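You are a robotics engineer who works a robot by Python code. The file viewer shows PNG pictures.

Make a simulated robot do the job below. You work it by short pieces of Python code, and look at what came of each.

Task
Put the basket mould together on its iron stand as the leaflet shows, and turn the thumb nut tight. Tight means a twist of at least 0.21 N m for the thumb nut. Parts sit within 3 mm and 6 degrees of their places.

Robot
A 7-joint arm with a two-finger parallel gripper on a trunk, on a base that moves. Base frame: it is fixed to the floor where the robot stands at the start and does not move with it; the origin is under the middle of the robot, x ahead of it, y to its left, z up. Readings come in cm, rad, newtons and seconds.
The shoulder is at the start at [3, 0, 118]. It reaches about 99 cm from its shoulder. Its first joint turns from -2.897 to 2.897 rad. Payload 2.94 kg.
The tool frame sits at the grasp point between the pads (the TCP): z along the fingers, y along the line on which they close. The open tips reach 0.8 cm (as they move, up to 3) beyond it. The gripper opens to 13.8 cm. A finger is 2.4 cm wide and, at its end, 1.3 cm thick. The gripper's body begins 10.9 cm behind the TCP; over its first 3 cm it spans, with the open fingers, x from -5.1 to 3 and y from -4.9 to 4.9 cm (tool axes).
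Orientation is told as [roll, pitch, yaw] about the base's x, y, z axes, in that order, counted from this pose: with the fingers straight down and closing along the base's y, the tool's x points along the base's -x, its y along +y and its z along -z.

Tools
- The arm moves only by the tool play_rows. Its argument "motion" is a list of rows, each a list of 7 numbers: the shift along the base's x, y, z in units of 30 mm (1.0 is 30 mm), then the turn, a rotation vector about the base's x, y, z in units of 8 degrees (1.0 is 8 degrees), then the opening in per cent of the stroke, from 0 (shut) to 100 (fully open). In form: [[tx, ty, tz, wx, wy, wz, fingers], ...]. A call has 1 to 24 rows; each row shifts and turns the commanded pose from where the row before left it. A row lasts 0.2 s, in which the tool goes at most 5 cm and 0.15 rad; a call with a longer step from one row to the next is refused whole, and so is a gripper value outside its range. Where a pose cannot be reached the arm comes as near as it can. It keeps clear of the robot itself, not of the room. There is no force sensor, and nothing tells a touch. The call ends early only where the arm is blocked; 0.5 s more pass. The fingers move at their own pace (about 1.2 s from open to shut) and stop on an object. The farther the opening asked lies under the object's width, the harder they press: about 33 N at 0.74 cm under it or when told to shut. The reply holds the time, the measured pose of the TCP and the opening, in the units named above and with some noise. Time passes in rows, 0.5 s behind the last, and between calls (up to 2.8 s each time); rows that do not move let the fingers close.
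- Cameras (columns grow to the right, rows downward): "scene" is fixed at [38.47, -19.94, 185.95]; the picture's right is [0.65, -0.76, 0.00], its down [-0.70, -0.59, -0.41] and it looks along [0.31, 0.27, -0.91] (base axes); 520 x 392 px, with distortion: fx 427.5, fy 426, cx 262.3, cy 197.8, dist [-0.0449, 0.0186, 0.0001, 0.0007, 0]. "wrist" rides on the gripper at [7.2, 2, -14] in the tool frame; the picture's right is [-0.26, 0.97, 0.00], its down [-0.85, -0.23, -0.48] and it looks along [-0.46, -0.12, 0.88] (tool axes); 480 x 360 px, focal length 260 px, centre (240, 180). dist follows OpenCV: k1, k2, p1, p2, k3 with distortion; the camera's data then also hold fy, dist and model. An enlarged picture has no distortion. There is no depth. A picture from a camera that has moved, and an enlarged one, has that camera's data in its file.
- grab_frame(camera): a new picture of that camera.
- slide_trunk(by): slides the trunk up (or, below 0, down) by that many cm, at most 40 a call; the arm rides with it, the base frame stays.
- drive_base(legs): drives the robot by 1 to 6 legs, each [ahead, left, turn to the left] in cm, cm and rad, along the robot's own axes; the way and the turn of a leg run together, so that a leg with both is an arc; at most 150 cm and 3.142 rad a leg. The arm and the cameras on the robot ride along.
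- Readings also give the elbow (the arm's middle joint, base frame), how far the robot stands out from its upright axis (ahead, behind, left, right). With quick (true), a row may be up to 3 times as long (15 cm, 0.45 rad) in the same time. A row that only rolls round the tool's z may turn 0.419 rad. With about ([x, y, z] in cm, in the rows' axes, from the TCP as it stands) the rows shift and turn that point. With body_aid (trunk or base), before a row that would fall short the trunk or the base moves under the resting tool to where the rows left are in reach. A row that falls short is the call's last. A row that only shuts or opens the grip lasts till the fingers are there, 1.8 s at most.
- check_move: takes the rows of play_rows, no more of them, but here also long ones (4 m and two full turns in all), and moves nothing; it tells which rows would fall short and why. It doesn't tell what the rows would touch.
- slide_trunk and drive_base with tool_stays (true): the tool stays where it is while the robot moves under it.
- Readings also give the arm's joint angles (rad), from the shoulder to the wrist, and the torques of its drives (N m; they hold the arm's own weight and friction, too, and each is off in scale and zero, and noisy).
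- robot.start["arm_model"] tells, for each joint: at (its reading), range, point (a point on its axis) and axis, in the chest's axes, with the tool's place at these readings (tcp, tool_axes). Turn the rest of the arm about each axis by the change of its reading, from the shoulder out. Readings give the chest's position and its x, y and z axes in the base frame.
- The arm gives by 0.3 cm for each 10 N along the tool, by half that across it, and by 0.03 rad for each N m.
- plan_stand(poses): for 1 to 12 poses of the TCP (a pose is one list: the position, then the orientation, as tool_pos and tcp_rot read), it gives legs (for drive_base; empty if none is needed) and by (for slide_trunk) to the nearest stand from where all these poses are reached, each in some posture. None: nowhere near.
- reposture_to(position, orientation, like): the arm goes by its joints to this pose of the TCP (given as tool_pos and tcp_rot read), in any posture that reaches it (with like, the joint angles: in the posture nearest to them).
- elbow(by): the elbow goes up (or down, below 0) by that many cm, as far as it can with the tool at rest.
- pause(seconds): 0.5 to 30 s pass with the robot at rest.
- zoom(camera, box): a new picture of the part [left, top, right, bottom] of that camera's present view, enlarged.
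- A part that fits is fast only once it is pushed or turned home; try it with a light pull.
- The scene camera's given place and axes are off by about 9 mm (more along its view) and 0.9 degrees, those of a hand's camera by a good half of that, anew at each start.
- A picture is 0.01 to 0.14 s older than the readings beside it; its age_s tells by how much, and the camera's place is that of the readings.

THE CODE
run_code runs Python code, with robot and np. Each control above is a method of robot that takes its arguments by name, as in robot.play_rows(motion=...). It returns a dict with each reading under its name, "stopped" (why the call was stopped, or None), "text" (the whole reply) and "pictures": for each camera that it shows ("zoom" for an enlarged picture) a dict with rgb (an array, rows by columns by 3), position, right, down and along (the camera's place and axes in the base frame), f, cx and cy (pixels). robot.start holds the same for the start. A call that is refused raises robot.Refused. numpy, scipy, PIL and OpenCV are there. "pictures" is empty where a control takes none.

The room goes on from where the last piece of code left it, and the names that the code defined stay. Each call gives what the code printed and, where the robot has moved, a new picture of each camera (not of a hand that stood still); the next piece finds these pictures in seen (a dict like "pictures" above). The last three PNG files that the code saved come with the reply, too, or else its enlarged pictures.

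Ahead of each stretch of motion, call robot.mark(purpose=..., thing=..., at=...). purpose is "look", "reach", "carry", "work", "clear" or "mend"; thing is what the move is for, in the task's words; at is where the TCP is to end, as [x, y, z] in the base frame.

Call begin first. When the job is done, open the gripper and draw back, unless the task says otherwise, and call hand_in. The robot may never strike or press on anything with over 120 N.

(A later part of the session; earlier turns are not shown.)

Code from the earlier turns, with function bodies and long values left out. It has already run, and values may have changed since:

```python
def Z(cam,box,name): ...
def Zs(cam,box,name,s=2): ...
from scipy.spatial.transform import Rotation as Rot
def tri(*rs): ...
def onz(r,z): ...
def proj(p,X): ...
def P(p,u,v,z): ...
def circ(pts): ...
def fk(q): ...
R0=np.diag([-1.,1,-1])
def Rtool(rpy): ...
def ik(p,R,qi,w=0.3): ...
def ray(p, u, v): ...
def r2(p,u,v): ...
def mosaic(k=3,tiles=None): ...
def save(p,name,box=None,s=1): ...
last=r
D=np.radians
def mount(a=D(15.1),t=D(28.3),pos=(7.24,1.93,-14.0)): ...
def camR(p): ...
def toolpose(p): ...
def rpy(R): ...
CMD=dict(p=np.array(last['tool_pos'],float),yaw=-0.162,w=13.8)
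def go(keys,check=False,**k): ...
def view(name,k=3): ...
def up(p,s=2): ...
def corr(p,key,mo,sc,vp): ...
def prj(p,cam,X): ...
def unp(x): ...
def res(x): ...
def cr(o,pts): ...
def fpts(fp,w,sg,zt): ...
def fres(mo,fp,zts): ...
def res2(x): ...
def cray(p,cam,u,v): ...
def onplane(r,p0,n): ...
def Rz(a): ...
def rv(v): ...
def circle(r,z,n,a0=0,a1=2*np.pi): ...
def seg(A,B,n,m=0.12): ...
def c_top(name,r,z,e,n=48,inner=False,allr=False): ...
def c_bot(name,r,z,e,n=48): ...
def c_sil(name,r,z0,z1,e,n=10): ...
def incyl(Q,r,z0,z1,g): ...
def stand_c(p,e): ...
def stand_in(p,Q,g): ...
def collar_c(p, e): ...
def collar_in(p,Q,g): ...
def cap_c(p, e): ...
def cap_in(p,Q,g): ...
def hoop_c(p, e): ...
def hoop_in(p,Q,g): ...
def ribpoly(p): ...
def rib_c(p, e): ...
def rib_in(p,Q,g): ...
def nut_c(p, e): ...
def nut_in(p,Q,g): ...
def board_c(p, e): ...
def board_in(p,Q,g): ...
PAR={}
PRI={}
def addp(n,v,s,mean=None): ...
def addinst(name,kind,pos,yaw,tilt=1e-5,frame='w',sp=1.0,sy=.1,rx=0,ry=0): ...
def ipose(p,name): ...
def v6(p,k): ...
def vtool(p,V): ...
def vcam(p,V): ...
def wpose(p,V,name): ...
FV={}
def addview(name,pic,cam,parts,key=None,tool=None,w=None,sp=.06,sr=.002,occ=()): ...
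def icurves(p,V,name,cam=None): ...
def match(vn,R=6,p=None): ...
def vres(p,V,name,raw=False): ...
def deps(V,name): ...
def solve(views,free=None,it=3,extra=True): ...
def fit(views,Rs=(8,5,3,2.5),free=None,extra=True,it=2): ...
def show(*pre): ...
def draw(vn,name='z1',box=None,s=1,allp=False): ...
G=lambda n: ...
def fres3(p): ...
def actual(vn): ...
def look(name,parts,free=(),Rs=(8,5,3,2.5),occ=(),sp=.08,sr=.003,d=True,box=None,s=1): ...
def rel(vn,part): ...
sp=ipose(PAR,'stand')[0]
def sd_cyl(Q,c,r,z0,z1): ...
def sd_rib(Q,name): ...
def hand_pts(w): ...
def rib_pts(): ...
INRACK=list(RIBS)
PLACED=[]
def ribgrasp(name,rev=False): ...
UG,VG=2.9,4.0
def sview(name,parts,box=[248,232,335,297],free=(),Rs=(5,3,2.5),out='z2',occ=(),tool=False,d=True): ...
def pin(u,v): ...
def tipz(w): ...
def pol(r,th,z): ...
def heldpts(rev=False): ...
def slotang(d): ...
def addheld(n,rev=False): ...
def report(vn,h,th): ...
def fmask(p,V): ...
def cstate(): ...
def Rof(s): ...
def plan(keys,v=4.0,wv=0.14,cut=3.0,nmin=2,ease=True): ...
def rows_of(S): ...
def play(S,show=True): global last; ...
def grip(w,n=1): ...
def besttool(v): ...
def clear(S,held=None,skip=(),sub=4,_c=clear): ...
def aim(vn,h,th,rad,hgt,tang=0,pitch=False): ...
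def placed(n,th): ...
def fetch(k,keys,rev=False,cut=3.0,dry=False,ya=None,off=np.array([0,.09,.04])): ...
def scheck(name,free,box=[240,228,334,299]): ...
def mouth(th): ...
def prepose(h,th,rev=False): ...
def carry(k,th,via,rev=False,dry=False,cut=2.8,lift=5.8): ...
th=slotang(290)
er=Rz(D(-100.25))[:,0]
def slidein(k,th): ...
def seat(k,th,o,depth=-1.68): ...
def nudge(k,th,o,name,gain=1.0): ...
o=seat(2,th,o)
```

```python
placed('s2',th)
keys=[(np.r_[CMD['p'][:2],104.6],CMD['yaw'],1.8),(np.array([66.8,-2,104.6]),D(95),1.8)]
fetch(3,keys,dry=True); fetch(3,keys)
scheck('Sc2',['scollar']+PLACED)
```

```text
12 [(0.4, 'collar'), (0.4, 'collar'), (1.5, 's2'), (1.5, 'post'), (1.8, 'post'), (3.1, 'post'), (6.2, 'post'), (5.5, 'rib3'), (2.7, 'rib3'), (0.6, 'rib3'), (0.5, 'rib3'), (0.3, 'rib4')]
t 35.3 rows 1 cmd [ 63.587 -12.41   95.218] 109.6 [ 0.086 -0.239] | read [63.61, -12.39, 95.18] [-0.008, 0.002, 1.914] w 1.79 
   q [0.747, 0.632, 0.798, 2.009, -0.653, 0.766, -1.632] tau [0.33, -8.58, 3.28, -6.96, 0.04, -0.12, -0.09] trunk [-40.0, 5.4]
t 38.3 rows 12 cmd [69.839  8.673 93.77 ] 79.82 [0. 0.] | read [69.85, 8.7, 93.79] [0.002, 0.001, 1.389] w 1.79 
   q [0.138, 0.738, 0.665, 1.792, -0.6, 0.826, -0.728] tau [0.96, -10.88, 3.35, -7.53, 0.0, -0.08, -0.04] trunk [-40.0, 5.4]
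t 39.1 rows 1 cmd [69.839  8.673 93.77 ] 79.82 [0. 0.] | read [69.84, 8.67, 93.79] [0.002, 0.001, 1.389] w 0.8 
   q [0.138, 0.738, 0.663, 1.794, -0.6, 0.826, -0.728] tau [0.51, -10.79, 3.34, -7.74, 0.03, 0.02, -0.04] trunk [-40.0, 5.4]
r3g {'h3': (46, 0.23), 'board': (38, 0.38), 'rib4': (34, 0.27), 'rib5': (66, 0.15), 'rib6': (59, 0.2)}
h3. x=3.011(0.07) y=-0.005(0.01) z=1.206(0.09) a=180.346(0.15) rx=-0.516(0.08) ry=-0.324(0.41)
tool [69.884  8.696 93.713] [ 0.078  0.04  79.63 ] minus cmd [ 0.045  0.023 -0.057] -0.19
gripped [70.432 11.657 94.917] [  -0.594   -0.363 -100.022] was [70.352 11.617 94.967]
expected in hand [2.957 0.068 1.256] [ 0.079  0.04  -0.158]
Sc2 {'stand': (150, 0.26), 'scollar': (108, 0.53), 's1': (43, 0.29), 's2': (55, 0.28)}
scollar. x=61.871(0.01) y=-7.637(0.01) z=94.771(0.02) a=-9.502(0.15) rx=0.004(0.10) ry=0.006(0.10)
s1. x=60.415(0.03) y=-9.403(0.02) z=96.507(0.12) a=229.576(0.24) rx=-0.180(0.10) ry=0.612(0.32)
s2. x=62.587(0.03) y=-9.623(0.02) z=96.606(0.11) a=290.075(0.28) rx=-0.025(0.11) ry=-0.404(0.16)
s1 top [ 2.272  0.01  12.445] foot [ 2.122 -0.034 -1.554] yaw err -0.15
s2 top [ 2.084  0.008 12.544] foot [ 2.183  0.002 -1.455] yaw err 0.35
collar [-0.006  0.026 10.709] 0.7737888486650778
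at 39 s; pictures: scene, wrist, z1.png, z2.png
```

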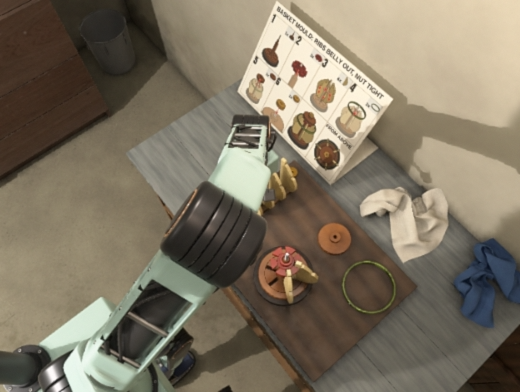

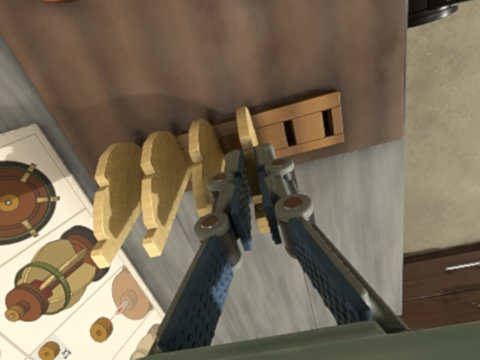

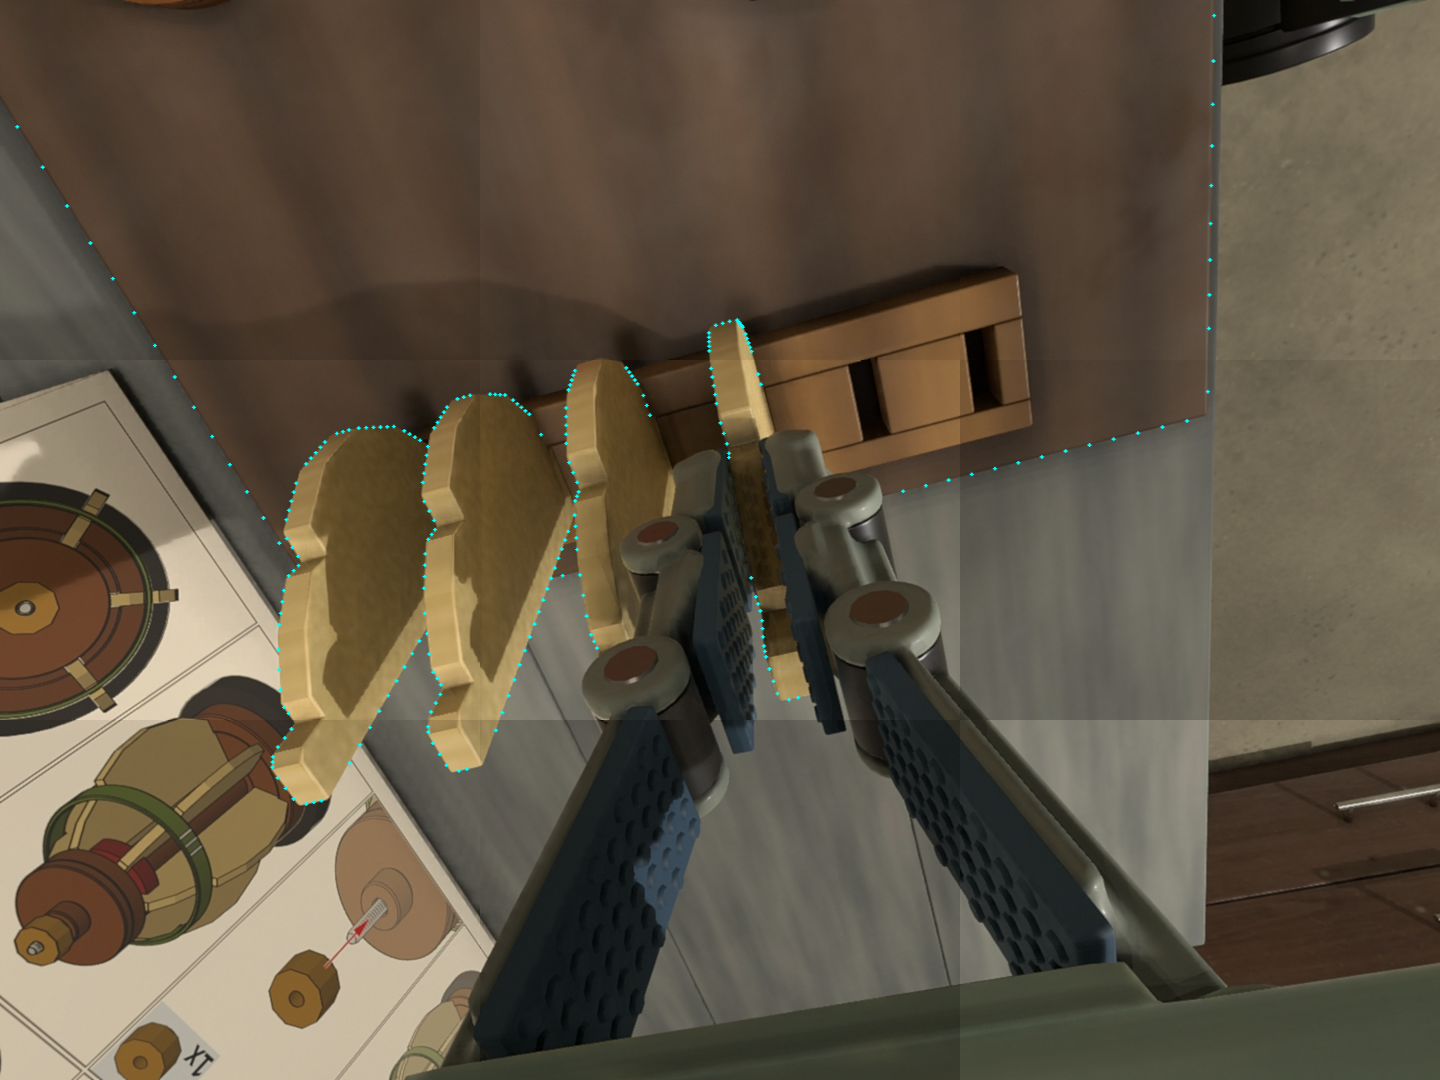

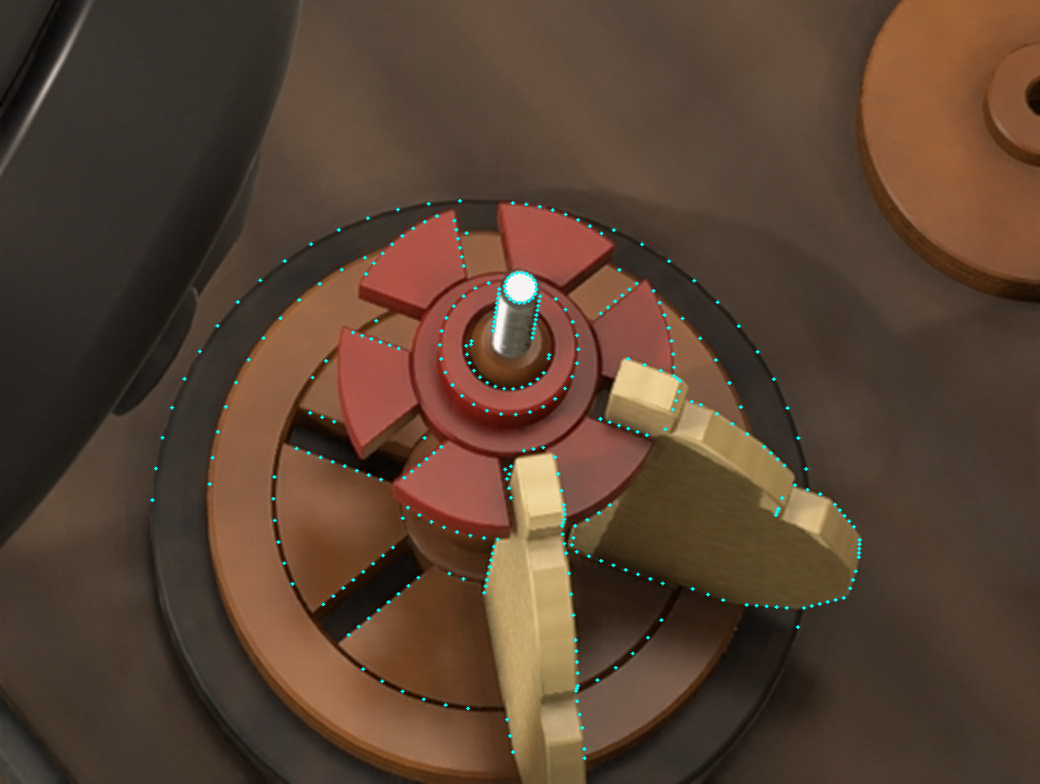

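```python
th=slotang(-10); g=CMD['p'].copy()
via=[(np.r_[(g+7.5*er)[:2],99.4],D(88),0),(pol(9.2,D(18),99.2),D(135),0)]
carry(3,th,via,dry=True); print(mouth(th))
qn=np.array(last['joint angles']); ch=np.array(last['chest position']); CA=np.array(last['chest axes']); print(ch,CA)
```

```text
47 -190.62167728771266 [(0.0, 'rack'), (1.0, 'rack'), (2.6, 'rib4'), (3.1, 'rib4'), (3.5, 'rib4'), (4.3, 'base'), (3.9, 'base'), (3.5, 'base'), (3.4, 'base'), (3.3, 'base'), (3.2, 'base'), (3.2, 'base'), (3.2, 'base'), (3.2, 'base'), (3.0, 'collar'), (2.7, 'collar'), (2.5, 'collar'), (2.3, 'collar'), (2.1, 'collar'), (2.1, 'collar'), (2.1, 'collar'), (2.0, 'collar'), (2.0, 'collar'), (2.0, 'collar'), (2.0, 'collar'), (2.2, 'collar'), (2.4, 'collar'), (2.4, 'base'), (2.4, 'base'), (2.3, 'base'), (2.2, 'base'), (2.1, 'base'), (2.0, 'base'), (2.0, 'base'), (1.8, 'base'), (1.7, 'base'), (1.5, 'base'), (1.5, 'base'), (1.4, 'base'), (1.4, 'base'), (1.4, 'base'), (1.3, 'base'), (1.2, 'collar'), (1.0, 'collar'), (1.0, 'collar'), (0.9, 'collar'), (0.5, 'base')] every row is in reach
(np.float64(0.06941850474029956), np.float64(0.051861792678551316), np.float64(-0.010565743329938784))
[ 18.31  -0.42 118.07] [[ 0.987 -0.161  0.   ]
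 [ 0.161  0.987  0.   ]
 [ 0.     0.     1.   ]]
at 39 s; pictures: scene, wrist
```

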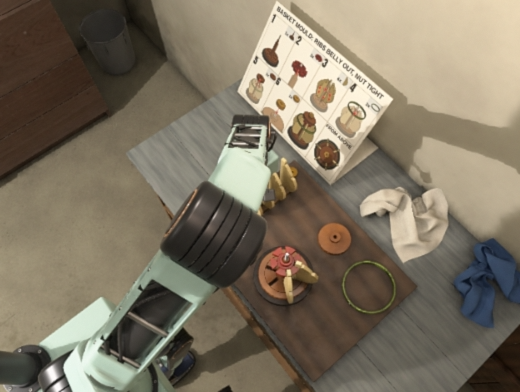

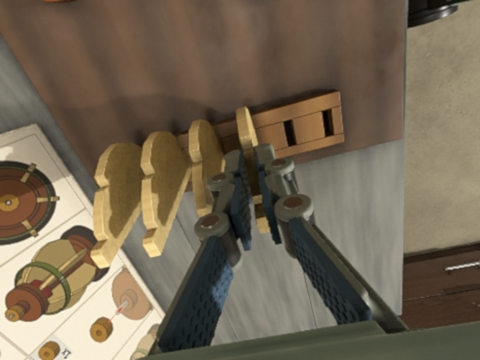

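```python
th=slotang(350)
carry(3,th,via,dry=True)
kp=prepose('h3',th); q,e=ik(CA@(kp[0]-ch),CA@Rz(kp[1])@R0,qn+[0.4,0,.1,0,0,0,-2]); print(q,e)
```

```text
16 169.37832271228731 [(0.0, 'rack'), (0.8, 'rack'), (2.4, 'rib4'), (3.1, 'rib4'), (3.4, 'rib4'), (4.0, 'rib4'), (4.0, 'base'), (3.7, 'base'), (3.4, 'base'), (2.8, 'base'), (2.2, 'base'), (1.9, 'base'), (1.7, 'base'), (1.3, 'collar'), (1.0, 'collar'), (0.5, 'base')] every row is in reach
[ 0.57   0.657  0.743  1.842 -0.572  0.869 -2.666] 0.00046070267989406646
at 39 s; pictures: scene, wrist
```

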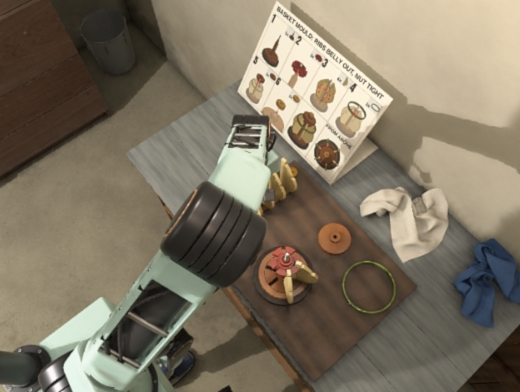

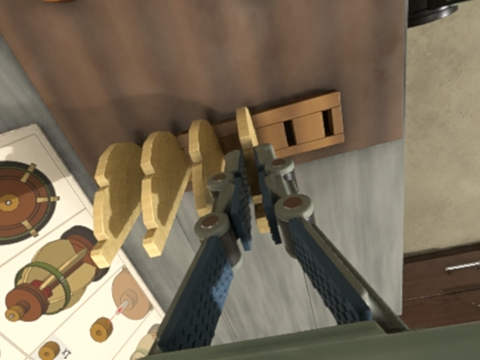

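```python
carry(3,th,via); print(mouth(th))
```

```text
t 42.8 rows 16 cmd [68.559 -8.817 97.425] 169.38 [ 0.507 -0.092] | read [68.48, -8.8, 97.6] [-0.011, 0.002, 2.953] w 0.8 
   q [0.77, 0.806, 1.047, 1.848, -0.826, 0.997, -2.478] tau [0.6, -9.16, 5.49, -7.74, 0.09, 0.02, -0.03] trunk [-40.0, 5.4]
p3 {'stand': (62, 0.28), 'scollar': (20, 0.65), 'h3': (51, 0.36), 'cap': (80, 0.81), 'hoop': (48, 0.43), 'board': (71, 0.22), 'rib4': (66, 0.25), 'rib5': (42, 0.28), 'rib6': (41, 0.34), 's1': (25, 1.04), 's2': (34, 0.61)}
h3. x=2.954(0.02) y=0.010(0.01) z=1.269(0.02) a=180.395(0.11) rx=-0.356(0.05) ry=-0.071(0.11)
tool [68.378 -8.85  97.505] [ -0.715   0.008 169.175] minus cmd [-0.181 -0.034  0.08 ] -0.2
(radial,tangential,height) {'top': array([ 3.655, -0.005, 14.712]), 'tab_in': array([3.676, 0.083, 0.662]), 'tab_out': array([6.276, 0.076, 0.666]), 'atcollar': array([ 3.661,  0.02 , 10.812])} | collar centre [-0.011  0.025 10.709] mouth tang 0.07
(np.float64(0.06941850474029956), np.float64(0.05186179267855131), np.float64(-0.010565743329938797))
at 43 s; pictures: scene, wrist, z1.png
```

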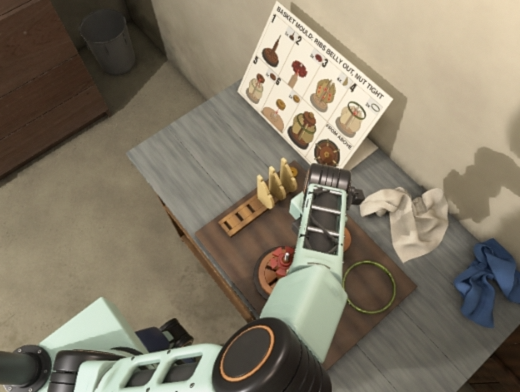

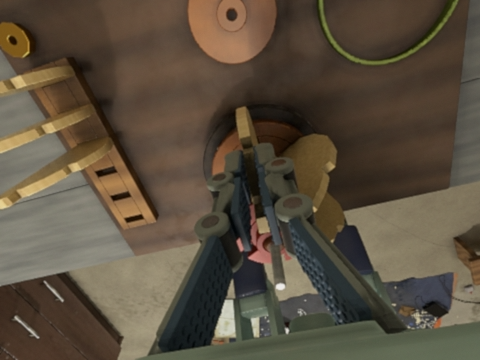

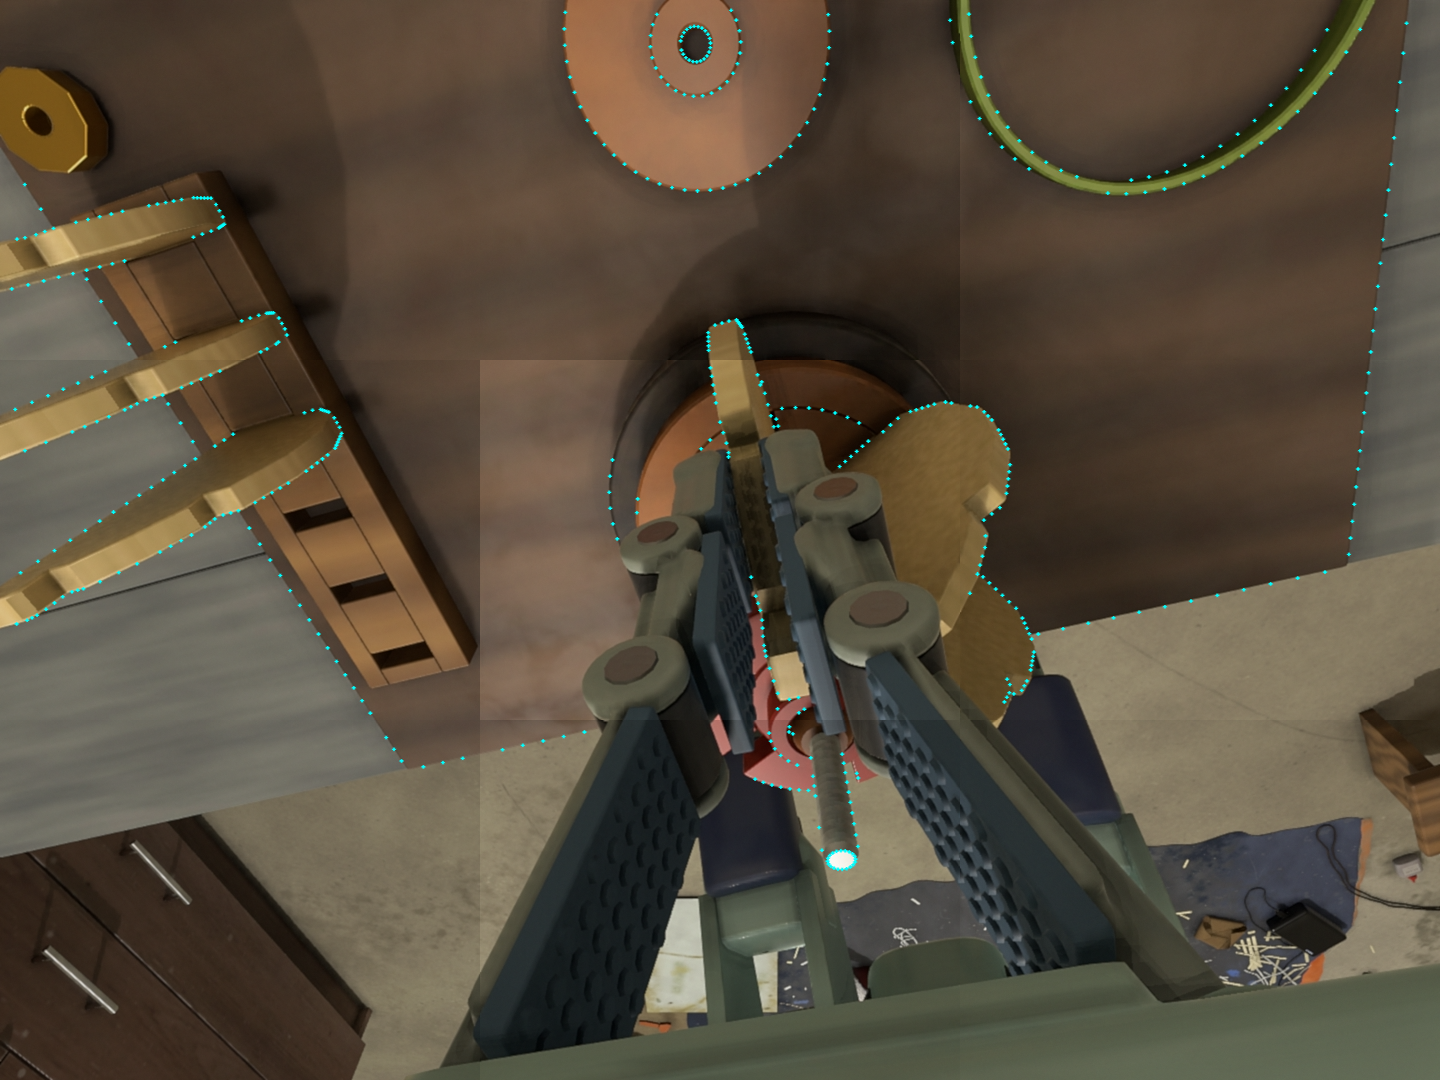

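```python
def slidein(k,th,o=None):
    h=f'h{k}'; m=mouth(th); Rs=Rz(th); o=report(f'p{k}',h,th)[0]; tg=(o['tab_in'][1]+o['tab_out'][1])/2
    t,R=wpose(PAR,FV[f'p{k}'],h); dy=Rot.from_matrix(Rs@R.T).as_rotvec()[2]; dy=dy if abs(dy)>D(.4) else 0
    sh=-dy*UG*(-1)   # a turn about the TCP moves the spine by -UG*dy; undo it
    k1=CMD['p']+Rs@[3.2-o['atcollar'][0],m[0]*.85-o['atcollar'][1]+sh,.5-o['tab_in'][2]]
    k2=CMD['p']+Rs@[2.03-o['tab_in'][0],-tg+sh*.55,.3-o['tab_in'][2]]
    go([(k1,CMD['yaw']+dy,0),(k2,CMD['yaw']+dy,0)],v=.7,cut=.2)
    look(f'q{k}a',['stand','scollar',h,'cap','hoop','board']+INRACK+PLACED,[h],occ=['rack'],box=(580,280,1040,900),s=1.8); return report(f'q{k}a',h,th)[0]
o=slidein(3,th)
```

```text
(radial,tangential,height) {'top': array([ 3.655, -0.005, 14.712]), 'tab_in': array([3.676, 0.083, 0.662]), 'tab_out': array([6.276, 0.076, 0.666]), 'atcollar': array([ 3.661,  0.02 , 10.812])} | collar centre [-0.011  0.025 10.709] mouth tang 0.07
t 43.9 rows 4 cmd [66.925 -8.601 97.063] 169.38 [ 0.507 -0.092] | read [66.99, -8.53, 97.23] [-0.008, -0.002, 2.958] w 0.8 
   q [0.789, 0.785, 1.049, 1.902, -0.829, 0.97, -2.466] tau [0.0, -8.84, 5.3, -7.44, 0.1, 0.05, -0.13] trunk [-40.0, 5.4]
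q3a {'stand': (76, 0.24), 'scollar': (12, 0.2), 'h3': (50, 0.21), 'cap': (37, 0.91), 'hoop': (39, 0.49), 'board': (65, 0.28), 'rib4': (54, 0.23), 'rib5': (42, 0.43), 'rib6': (32, 0.45), 's1': (26, 0.86), 's2': (31, 0.51)}
h3. x=2.953(0.02) y=-0.021(0.01) z=1.268(0.02) a=180.073(0.10) rx=-0.378(0.05) ry=-0.033(0.11)
tool [66.902 -8.655 97.064] [ -0.445  -0.244 169.449] minus cmd [-0.023 -0.054  0.001] 0.07
(radial,tangential,height) {'top': array([ 2.174, -0.053, 14.283]), 'tab_in': array([ 2.123, -0.036,  0.233]), 'tab_out': array([ 4.723, -0.046,  0.224]), 'atcollar': array([ 2.16 , -0.048, 10.383])} | collar centre [-0.011  0.025 10.709] mouth tang 0.07
at 44 s; pictures: scene, wrist, z1.png
```

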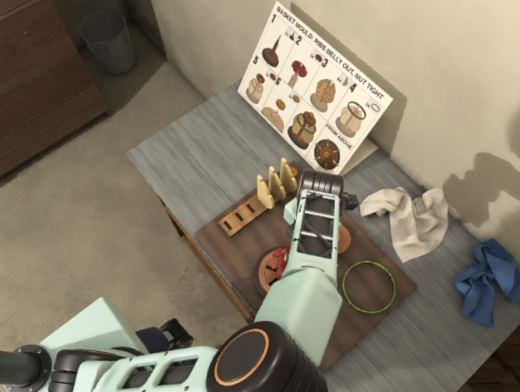

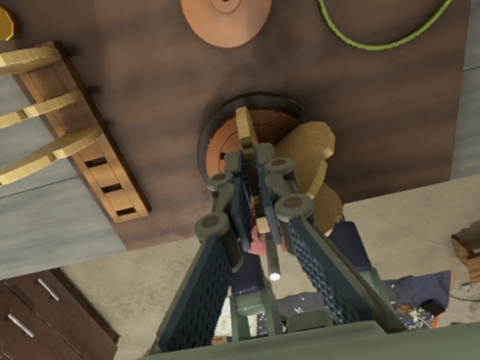

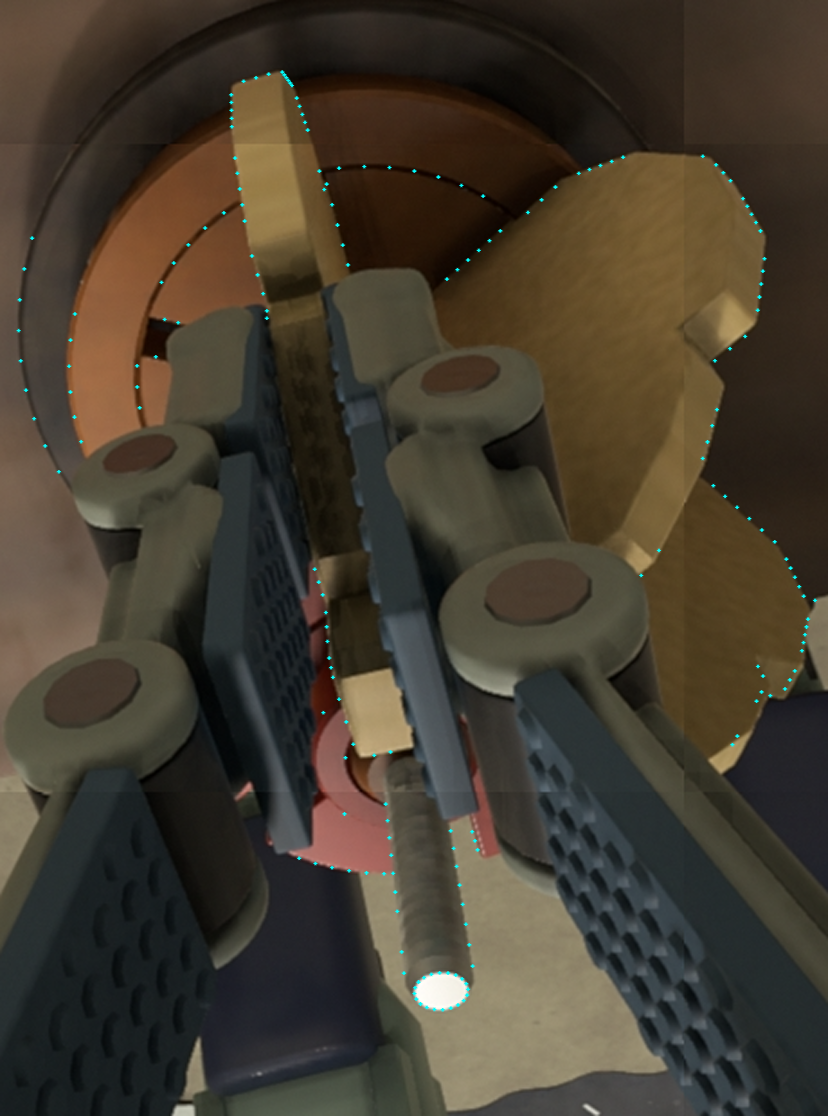

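```python
def seat(k,th,o,depth=-1.72,rt=2.03):
    h=f'h{k}'; Rs=Rz(th); tg=(o['tab_in'][1]+o['tab_out'][1])/2; s=cstate(); s[:3]+=Rs@[rt-o['tab_in'][0],-tg,0]; dz=depth-o['tab_in'][2]
    S=[s+np.r_[0,0,z,0,0,0,0] for z in (-.03,-.2,-.55,-1.05,dz+.35,dz)]
    play(S)
    look(f'q{k}b',['stand','scollar',h,'cap','hoop','board']+INRACK+PLACED,[h],occ=['rack'],box=(580,280,1040,900),s=1.8,Rs=(14,8,4,2.5),sp=.2); return report(f'q{k}b',h,th)[0]
o=seat(3,th,o)
```

```text
t 45.3 rows 6 cmd [66.842 -8.544 95.11 ] 169.38 [ 0.507 -0.092] | read [67.0, -8.54, 95.45] [-0.008, -0.002, 2.956] w 0.8 
   q [0.768, 0.81, 1.016, 1.915, -0.859, 0.935, -2.443] tau [1.23, -8.47, 4.34, -4.84, 0.0, -0.07, -0.03] trunk [-40.0, 5.4]
q3b {'stand': (78, 0.32), 'scollar': (23, 0.35), 'h3': (45, 0.24), 'cap': (34, 0.85), 'hoop': (39, 0.61), 'board': (61, 0.36), 'rib4': (47, 0.35), 'rib5': (42, 0.66), 'rib6': (24, 0.48), 's1': (20, 0.64), 's2': (36, 0.56)}
h3. x=2.959(0.02) y=-0.010(0.01) z=1.277(0.02) a=180.176(0.14) rx=-0.362(0.07) ry=-0.076(0.11)
tool [66.797 -8.6   95.294] [ -0.486  -0.282 169.43 ] minus cmd [-0.045 -0.056  0.184] 0.05
(radial,tangential,height) {'top': array([ 2.055, -0.029, 12.524]), 'tab_in': array([ 2.005,  0.001, -1.526]), 'tab_out': array([ 4.605, -0.004, -1.535]), 'atcollar': array([ 2.041, -0.021,  8.624])} | collar centre [-0.011  0.025 10.709] mouth tang 0.07
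at 45 s; pictures: scene, wrist, z1.png
```

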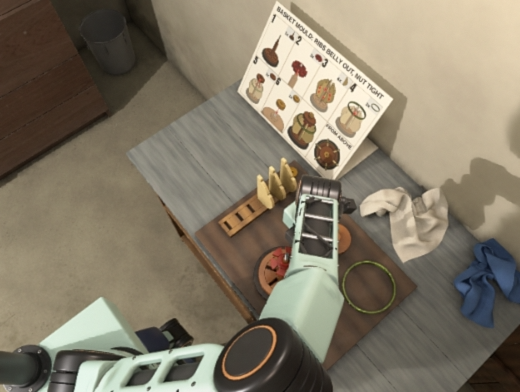

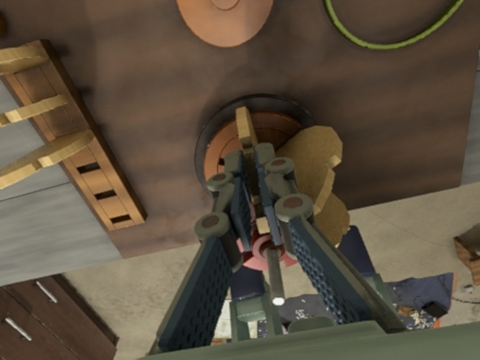

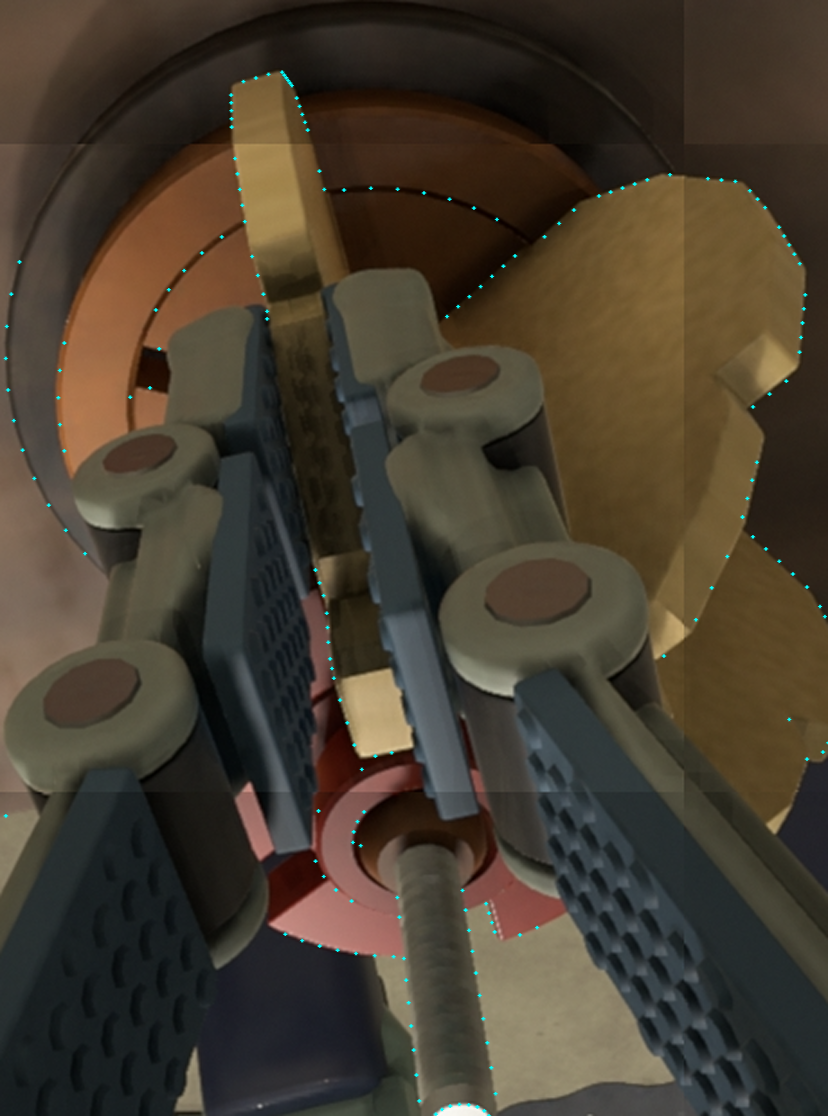

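```python
placed('s3',th)
keys=[(np.r_[CMD['p'][:2],103.2],CMD['yaw'],1.8),(np.array([71.5,2,103.5]),D(105),1.8)]
fetch(4,keys,dry=True,cut=[2.2,3,2.5]); fetch(4,keys,cut=[2.2,3,2.5])
scheck('Sc3',['scollar']+PLACED)
```

```text
17 [(0.4, 'collar'), (0.4, 'collar'), (1.3, 's3'), (2.8, 's3'), (3.0, 's3'), (3.6, 's3'), (4.6, 's3'), (5.6, 's3'), (6.6, 's3'), (7.4, 'rib4'), (6.5, 'rib4'), (5.6, 'rib4'), (4.6, 'rib4'), (2.7, 'rib4'), (0.6, 'rib4'), (0.5, 'rib4'), (0.3, 'rib5')]
t 45.9 rows 1 cmd [66.842 -8.544 95.11 ] 169.38 [ 0.507 -0.092] | read [66.8, -8.6, 95.25] [-0.01, 0.0, 2.956] w 1.8 
   q [0.768, 0.812, 1.012, 1.918, -0.864, 0.929, -2.44] tau [0.49, -9.73, 5.49, -6.13, 0.02, -0.12, -0.07] trunk [-40.0, 5.4]
t 49.9 rows 17 cmd [73.583  7.992 93.76 ] 79.7 [0. 0.] | read [73.78, 8.1, 93.76] [0.001, 0.0, 1.396] w 1.8 
   q [0.129, 0.813, 0.658, 1.646, -0.604, 0.897, -0.789] tau [1.11, -11.53, 3.7, -7.85, 0.0, -0.11, -0.09] trunk [-40.0, 5.4]
t 50.6 rows 1 cmd [73.583  7.992 93.76 ] 79.7 [0. 0.] | read [73.69, 7.98, 93.95] [0.001, 0.0, 1.396] w 0.79 
   q [0.129, 0.812, 0.66, 1.646, -0.602, 0.899, -0.791] tau [0.28, -11.43, 4.03, -8.17, 0.07, 0.0, -0.05] trunk [-40.0, 5.4]
r4g {'h4': (45, 0.2), 'board': (45, 0.13), 'rib5': (33, 0.27), 'rib6': (65, 0.15)}
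h4. x=2.984(0.07) y=-0.020(0.01) z=1.148(0.09) a=180.440(0.15) rx=-0.887(0.08) ry=-0.262(0.40)
tool [73.747  7.993 93.804] [-0.013 -0.104 79.807] minus cmd [0.163 0.001 0.044] 0.1
gripped [74.293 10.925 94.957] [ -0.873  -0.159 -99.751] was [74.102 10.936 94.957]
expected in hand [2.961 0.171 1.148] [-0.013 -0.104 -0.543]
Sc3 {'stand': (132, 0.2), 'scollar': (108, 0.55), 's1': (42, 0.27), 's2': (65, 0.2), 's3': (56, 0.27)}
scollar. x=61.819(0.01) y=-7.687(0.01) z=94.769(0.02) a=-9.391(0.17) rx=0.008(0.10) ry=0.000(0.10)
s1. x=60.347(0.03) y=-9.481(0.02) z=96.452(0.12) a=229.405(0.22) rx=-0.104(0.10) ry=1.467(0.30)
s2. x=62.613(0.03) y=-9.756(0.02) z=96.610(0.11) a=289.901(0.27) rx=0.153(0.10) ry=0.515(0.10)
s3. x=63.764(0.04) y=-7.968(0.02) z=96.557(0.11) a=349.332(0.33) rx=-0.066(0.14) ry=-0.685(0.18)
s1 top [ 2.375  0.009 12.39 ] foot [ 2.017 -0.015 -1.605] yaw err -0.32
s2 top [ 2.218 -0.013 12.548] foot [ 2.092  0.024 -1.451] yaw err 0.18
s3 top [ 1.912  0.037 12.495] foot [ 2.079  0.02  -1.504] yaw err -0.39
collar [-0.058 -0.023 10.708] 0.8844215271134208
at 51 s; pictures: scene, wrist, z1.png, z2.png
```

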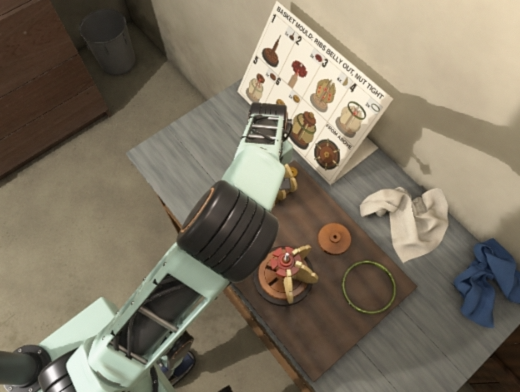

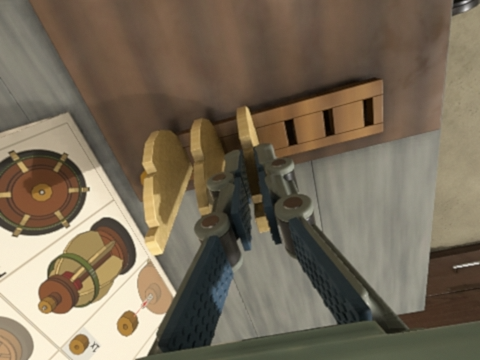

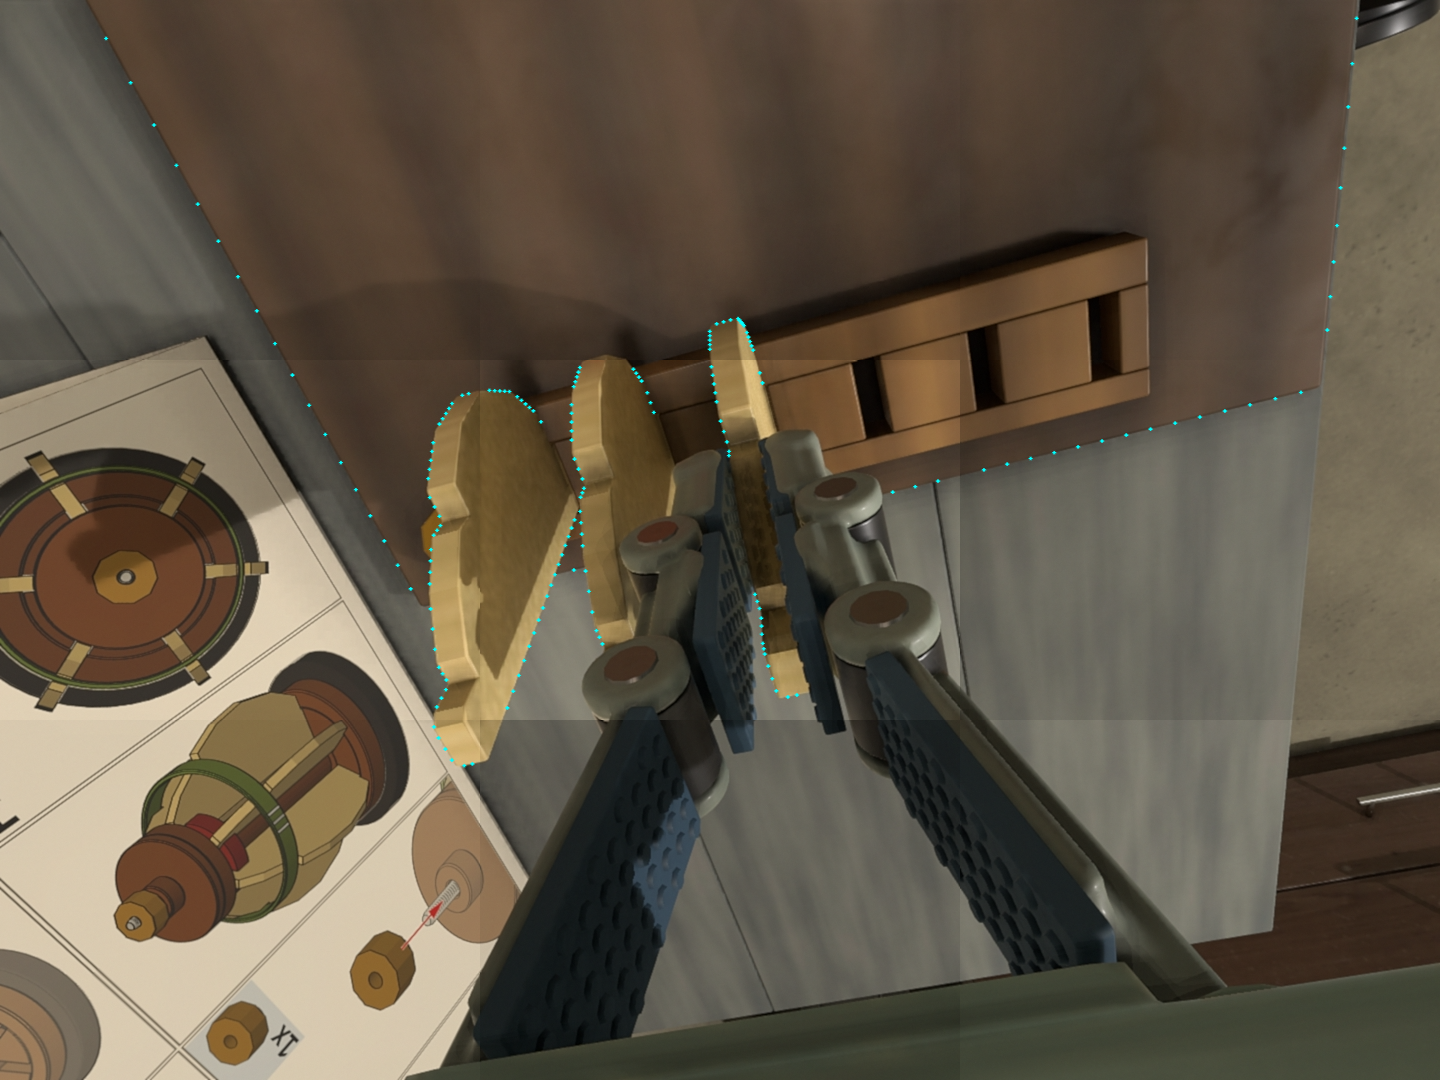

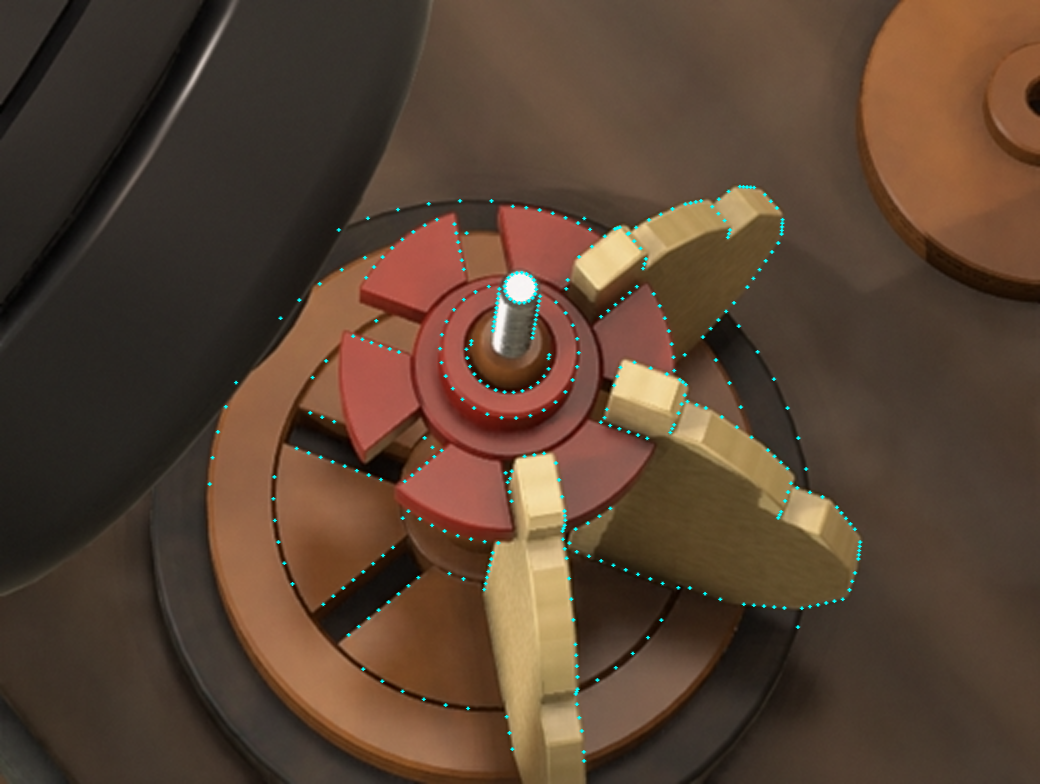

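```python
def resetrib(n):
    for k in 'xyz': PAR[f'{n}.{k}']=PRI[f'{n}.{k}'][0]
    PAR[n+'.rx']=PAR[n+'.ry']=0; PAR[n+'.a']=PRI[n+'.a'][0]
for n in PLACED: resetrib(n)
match('Sc3',3); draw('Sc3','z1',(160,80,450,392),4,allp=True)
th=slotang(170); g=CMD['p'].copy()
via=[(np.r_[(g+7.0*er)[:2]+[-1.5,0.5],99.4],D(68),0),(pol(9.8,D(100),99.2),D(35),0),(pol(9.0,D(145),99),D(5),0)]
carry(4,th,via,dry=True); print(mouth(th))
```

```text
15 -10.71579344078432 [(0.0, 'rack'), (0.9, 'rack'), (2.7, 'rib5'), (3.7, 'rib5'), (4.9, 'collar'), (3.9, 'collar'), (3.7, 'collar'), (3.7, 'base'), (3.3, 'base'), (2.9, 'base'), (2.3, 'base'), (2.0, 'base'), (1.7, 'base'), (1.1, 'collar'), (0.5, 'collar')] every row is in reach
(np.float64(0.08410979666998411), np.float64(0.06404290875924529), np.float64(0.05297394629929002))
at 51 s; pictures: scene, wrist, z1.png
```

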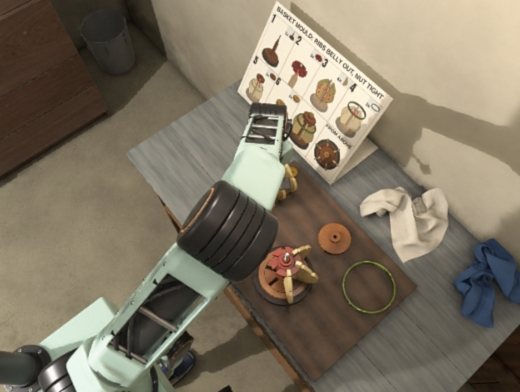

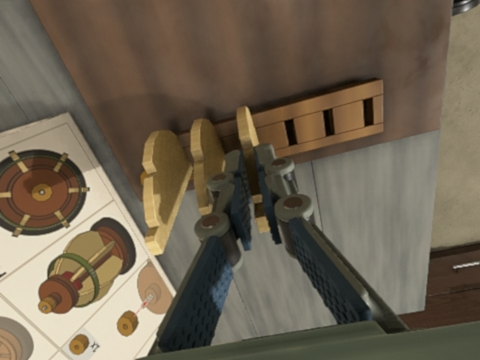

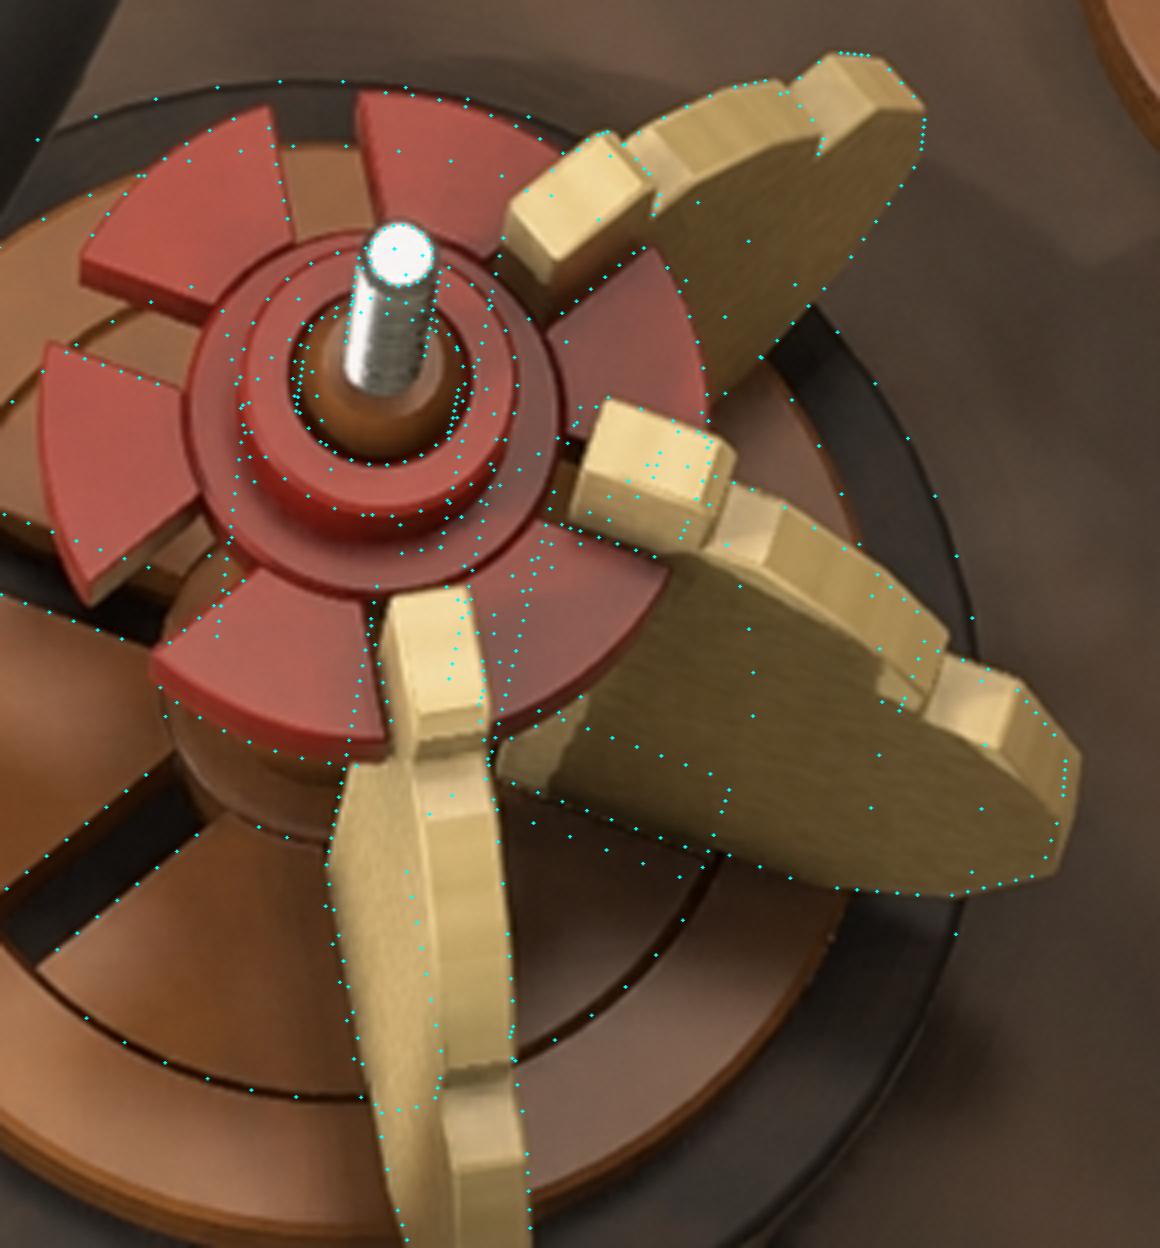

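```python
V=FV['Sc3']
for n in PLACED:
    C,P,_=icurves(PAR,V,n); nm=np.concatenate([[c[0]]*len(c[1]) for c in C]); ok=np.concatenate([c[4] for c in C])
    print(n,'contour',sorted(set(nm[ok].tolist()))); print('  matched',sorted(set(nm[V['M'][n][0]].tolist())))
    uv=prj(V['pic'],vcam(PAR,V),P); print('  v0',(uv[nm=='v0']-[160,80])*4)
```

```text
s1 contour ['e01', 'e10-1', 'e11', 'e11-1', 'e12-1', 'e131', 'e14-1', 'e15-1', 'e21', 'e31', 'e41', 'e51', 'e61', 'e71', 'e81', 'e91', 'v0', 'v10', 'v14']
  matched ['e01', 'e11', 'e12-1', 'e15-1', 'e21', 'e31', 'e41', 'e51', 'e61', 'e71', 'e81', 'v0']
  v0 [[401.89  553.429]
 [421.361 550.288]
 [440.826 547.148]]
s2 contour ['e01', 'e10-1', 'e11', 'e11-1', 'e12-1', 'e131', 'e14-1', 'e15-1', 'e2-1', 'e31', 'e41', 'e51', 'e6-1', 'e71', 'e81', 'e91', 'v0', 'v10', 'v14', 'v2', 'v6']
  matched ['e01', 'e10-1', 'e11', 'e11-1', 'e12-1', 'e15-1', 'e31', 'e41', 'e51', 'e71', 'e81', 'v0', 'v10', 'v2']
  v0 [[567.707 443.385]
 [574.093 425.455]
 [580.47  407.554]]
s3 contour ['e01', 'e10-1', 'e11', 'e11-1', 'e12-1', 'e13-1', 'e14-1', 'e151', 'e2-1', 'e31', 'e41', 'e51', 'e6-1', 'e71', 'e81', 'e9-1', 'v15', 'v2', 'v6', 'v9']
  matched ['e01', 'e10-1', 'e11', 'e11-1', 'e12-1', 'e151', 'e2-1', 'e31', 'e41', 'e51', 'e6-1', 'e71', 'e81', 'e9-1', 'v2', 'v6', 'v9']
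  v0 [[548.435 248.463]
 [535.61  233.903]
 [522.801 219.362]]
at 51 s; pictures: none, as the robot has not moved
```

```python
for n in PLACED: PRI[n+'.ry']=(0,D(2.5)); PRI[n+'.x']=(PRI[n+'.x'][0],.5); PRI[n+'.y']=(PRI[n+'.y'][0],.5); PRI[n+'.z']=(PRI[n+'.z'][0],.06)
def ribrep(ns):
    for n in ns:
        t,R=ipose(PAR,n); a=slotang(np.degrees(PAR[n+'.a'])); print(' ',n,'top',(t-sp)@Rz(a),'foot',(t+R@[0,0,-14]-sp)@Rz(a),'yaw err',round(np.degrees(PAR[n+'.a']-a),2),'lean',round(np.degrees(PAR[n+'.ry']),2))
for vn,ns in [('Sc1',['s1']),('p2',['s1']),('q2b',['s1']),('Sc2',['s1','s2']),('p3',['s2']),('q3b',['s2']),('Sc3',['s1','s2','s3'])]:
    for n in PLACED: resetrib(n)
    fit([vn],Rs=(14,10,6,3,2.5),free=[n+'.' for n in ns],extra=False); ribrep(ns)
V=ribpoly(PAR); x,y=V.T; cr_=x*np.roll(y,-1)-np.roll(x,-1)*y; print('centroid',((x+np.roll(x,-1))*cr_).sum()/3/cr_.sum(),((y+np.roll(y,-1))*cr_).sum()/3/cr_.sum())
draw('Sc3','z1',(160,80,450,392),3)
```

```text
Sc1 {'stand': (178, 0.34), 'scollar': (103, 0.95), 's1': (42, 0.14)}
  s1 top [ 2.403  0.009 12.498] foot [ 1.945  0.008 -1.495] yaw err -0.62 lean 1.88
p2 {'stand': (62, 0.32), 'scollar': (13, 1.45), 'h2': (50, 0.32), 'cap': (100, 0.31), 'hoop': (35, 0.34), 'board': (78, 0.35), 'rib4': (51, 0.4), 'rib5': (65, 0.17), 'rib6': (71, 0.21), 's1': (38, 0.23)}
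  s1 top [ 2.431 -0.062 12.494] foot [ 1.94  -0.052 -1.497] yaw err -0.17 lean 2.01
q2b {'stand': (76, 0.53), 'scollar': (16, 1.15), 'h2': (45, 0.26), 'cap': (89, 0.32), 'hoop': (31, 0.8), 'board': (71, 0.59), 'rib4': (50, 0.3), 'rib5': (60, 0.38), 'rib6': (67, 0.34), 's1': (40, 0.23)}
  s1 top [ 2.43  -0.057 12.484] foot [ 1.93  -0.052 -1.507] yaw err -0.23 lean 2.05
Sc2 {'stand': (153, 0.26), 'scollar': (104, 0.93), 's1': (42, 0.16), 's2': (64, 0.22)}
  s1 top [ 2.403  0.008 12.498] foot [ 1.954  0.003 -1.495] yaw err -0.53 lean 1.84
  s2 top [ 2.277  0.008 12.505] foot [ 2.065  0.036 -1.494] yaw err 0.27 lean 0.87
p3 {'stand': (61, 0.28), 'scollar': (13, 0.84), 'h3': (49, 0.37), 'cap': (80, 0.81), 'hoop': (48, 0.43), 'board': (71, 0.23), 'rib4': (66, 0.24), 'rib5': (42, 0.28), 'rib6': (41, 0.34), 's1': (6, 1.1), 's2': (37, 0.19)}
  s2 top [ 2.245  0.006 12.49 ] foot [ 2.082  0.022 -1.509] yaw err 0.04 lean 0.67
q3b {'stand': (78, 0.32), 'scollar': (22, 1.04), 'h3': (45, 0.24), 'cap': (34, 0.85), 'hoop': (38, 0.62), 'board': (61, 0.36), 'rib4': (48, 0.36), 'rib5': (37, 0.63), 'rib6': (24, 0.48), 's1': (5, 1.3), 's2': (38, 0.25)}
  s2 top [ 2.257 -0.001 12.484] foot [ 2.078  0.028 -1.515] yaw err -0.17 lean 0.73
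Sc3 {'stand': (132, 0.2), 'scollar': (106, 0.55), 's1': (42, 0.18), 's2': (64, 0.23), 's3': (56, 0.3)}
  s1 top [ 2.413  0.001 12.497] foot [ 1.953 -0.002 -1.496] yaw err -0.44 lean 1.88
  s2 top [ 2.28  -0.01  12.505] foot [ 2.06   0.034 -1.493] yaw err 0.25 lean 0.9
  s3 top [ 1.894  0.037 12.501] foot [ 2.097  0.022 -1.497] yaw err -0.43 lean -0.83
centroid 2.3702415426727157 -7.5107894426648985
at 51 s; pictures: z1.png
```

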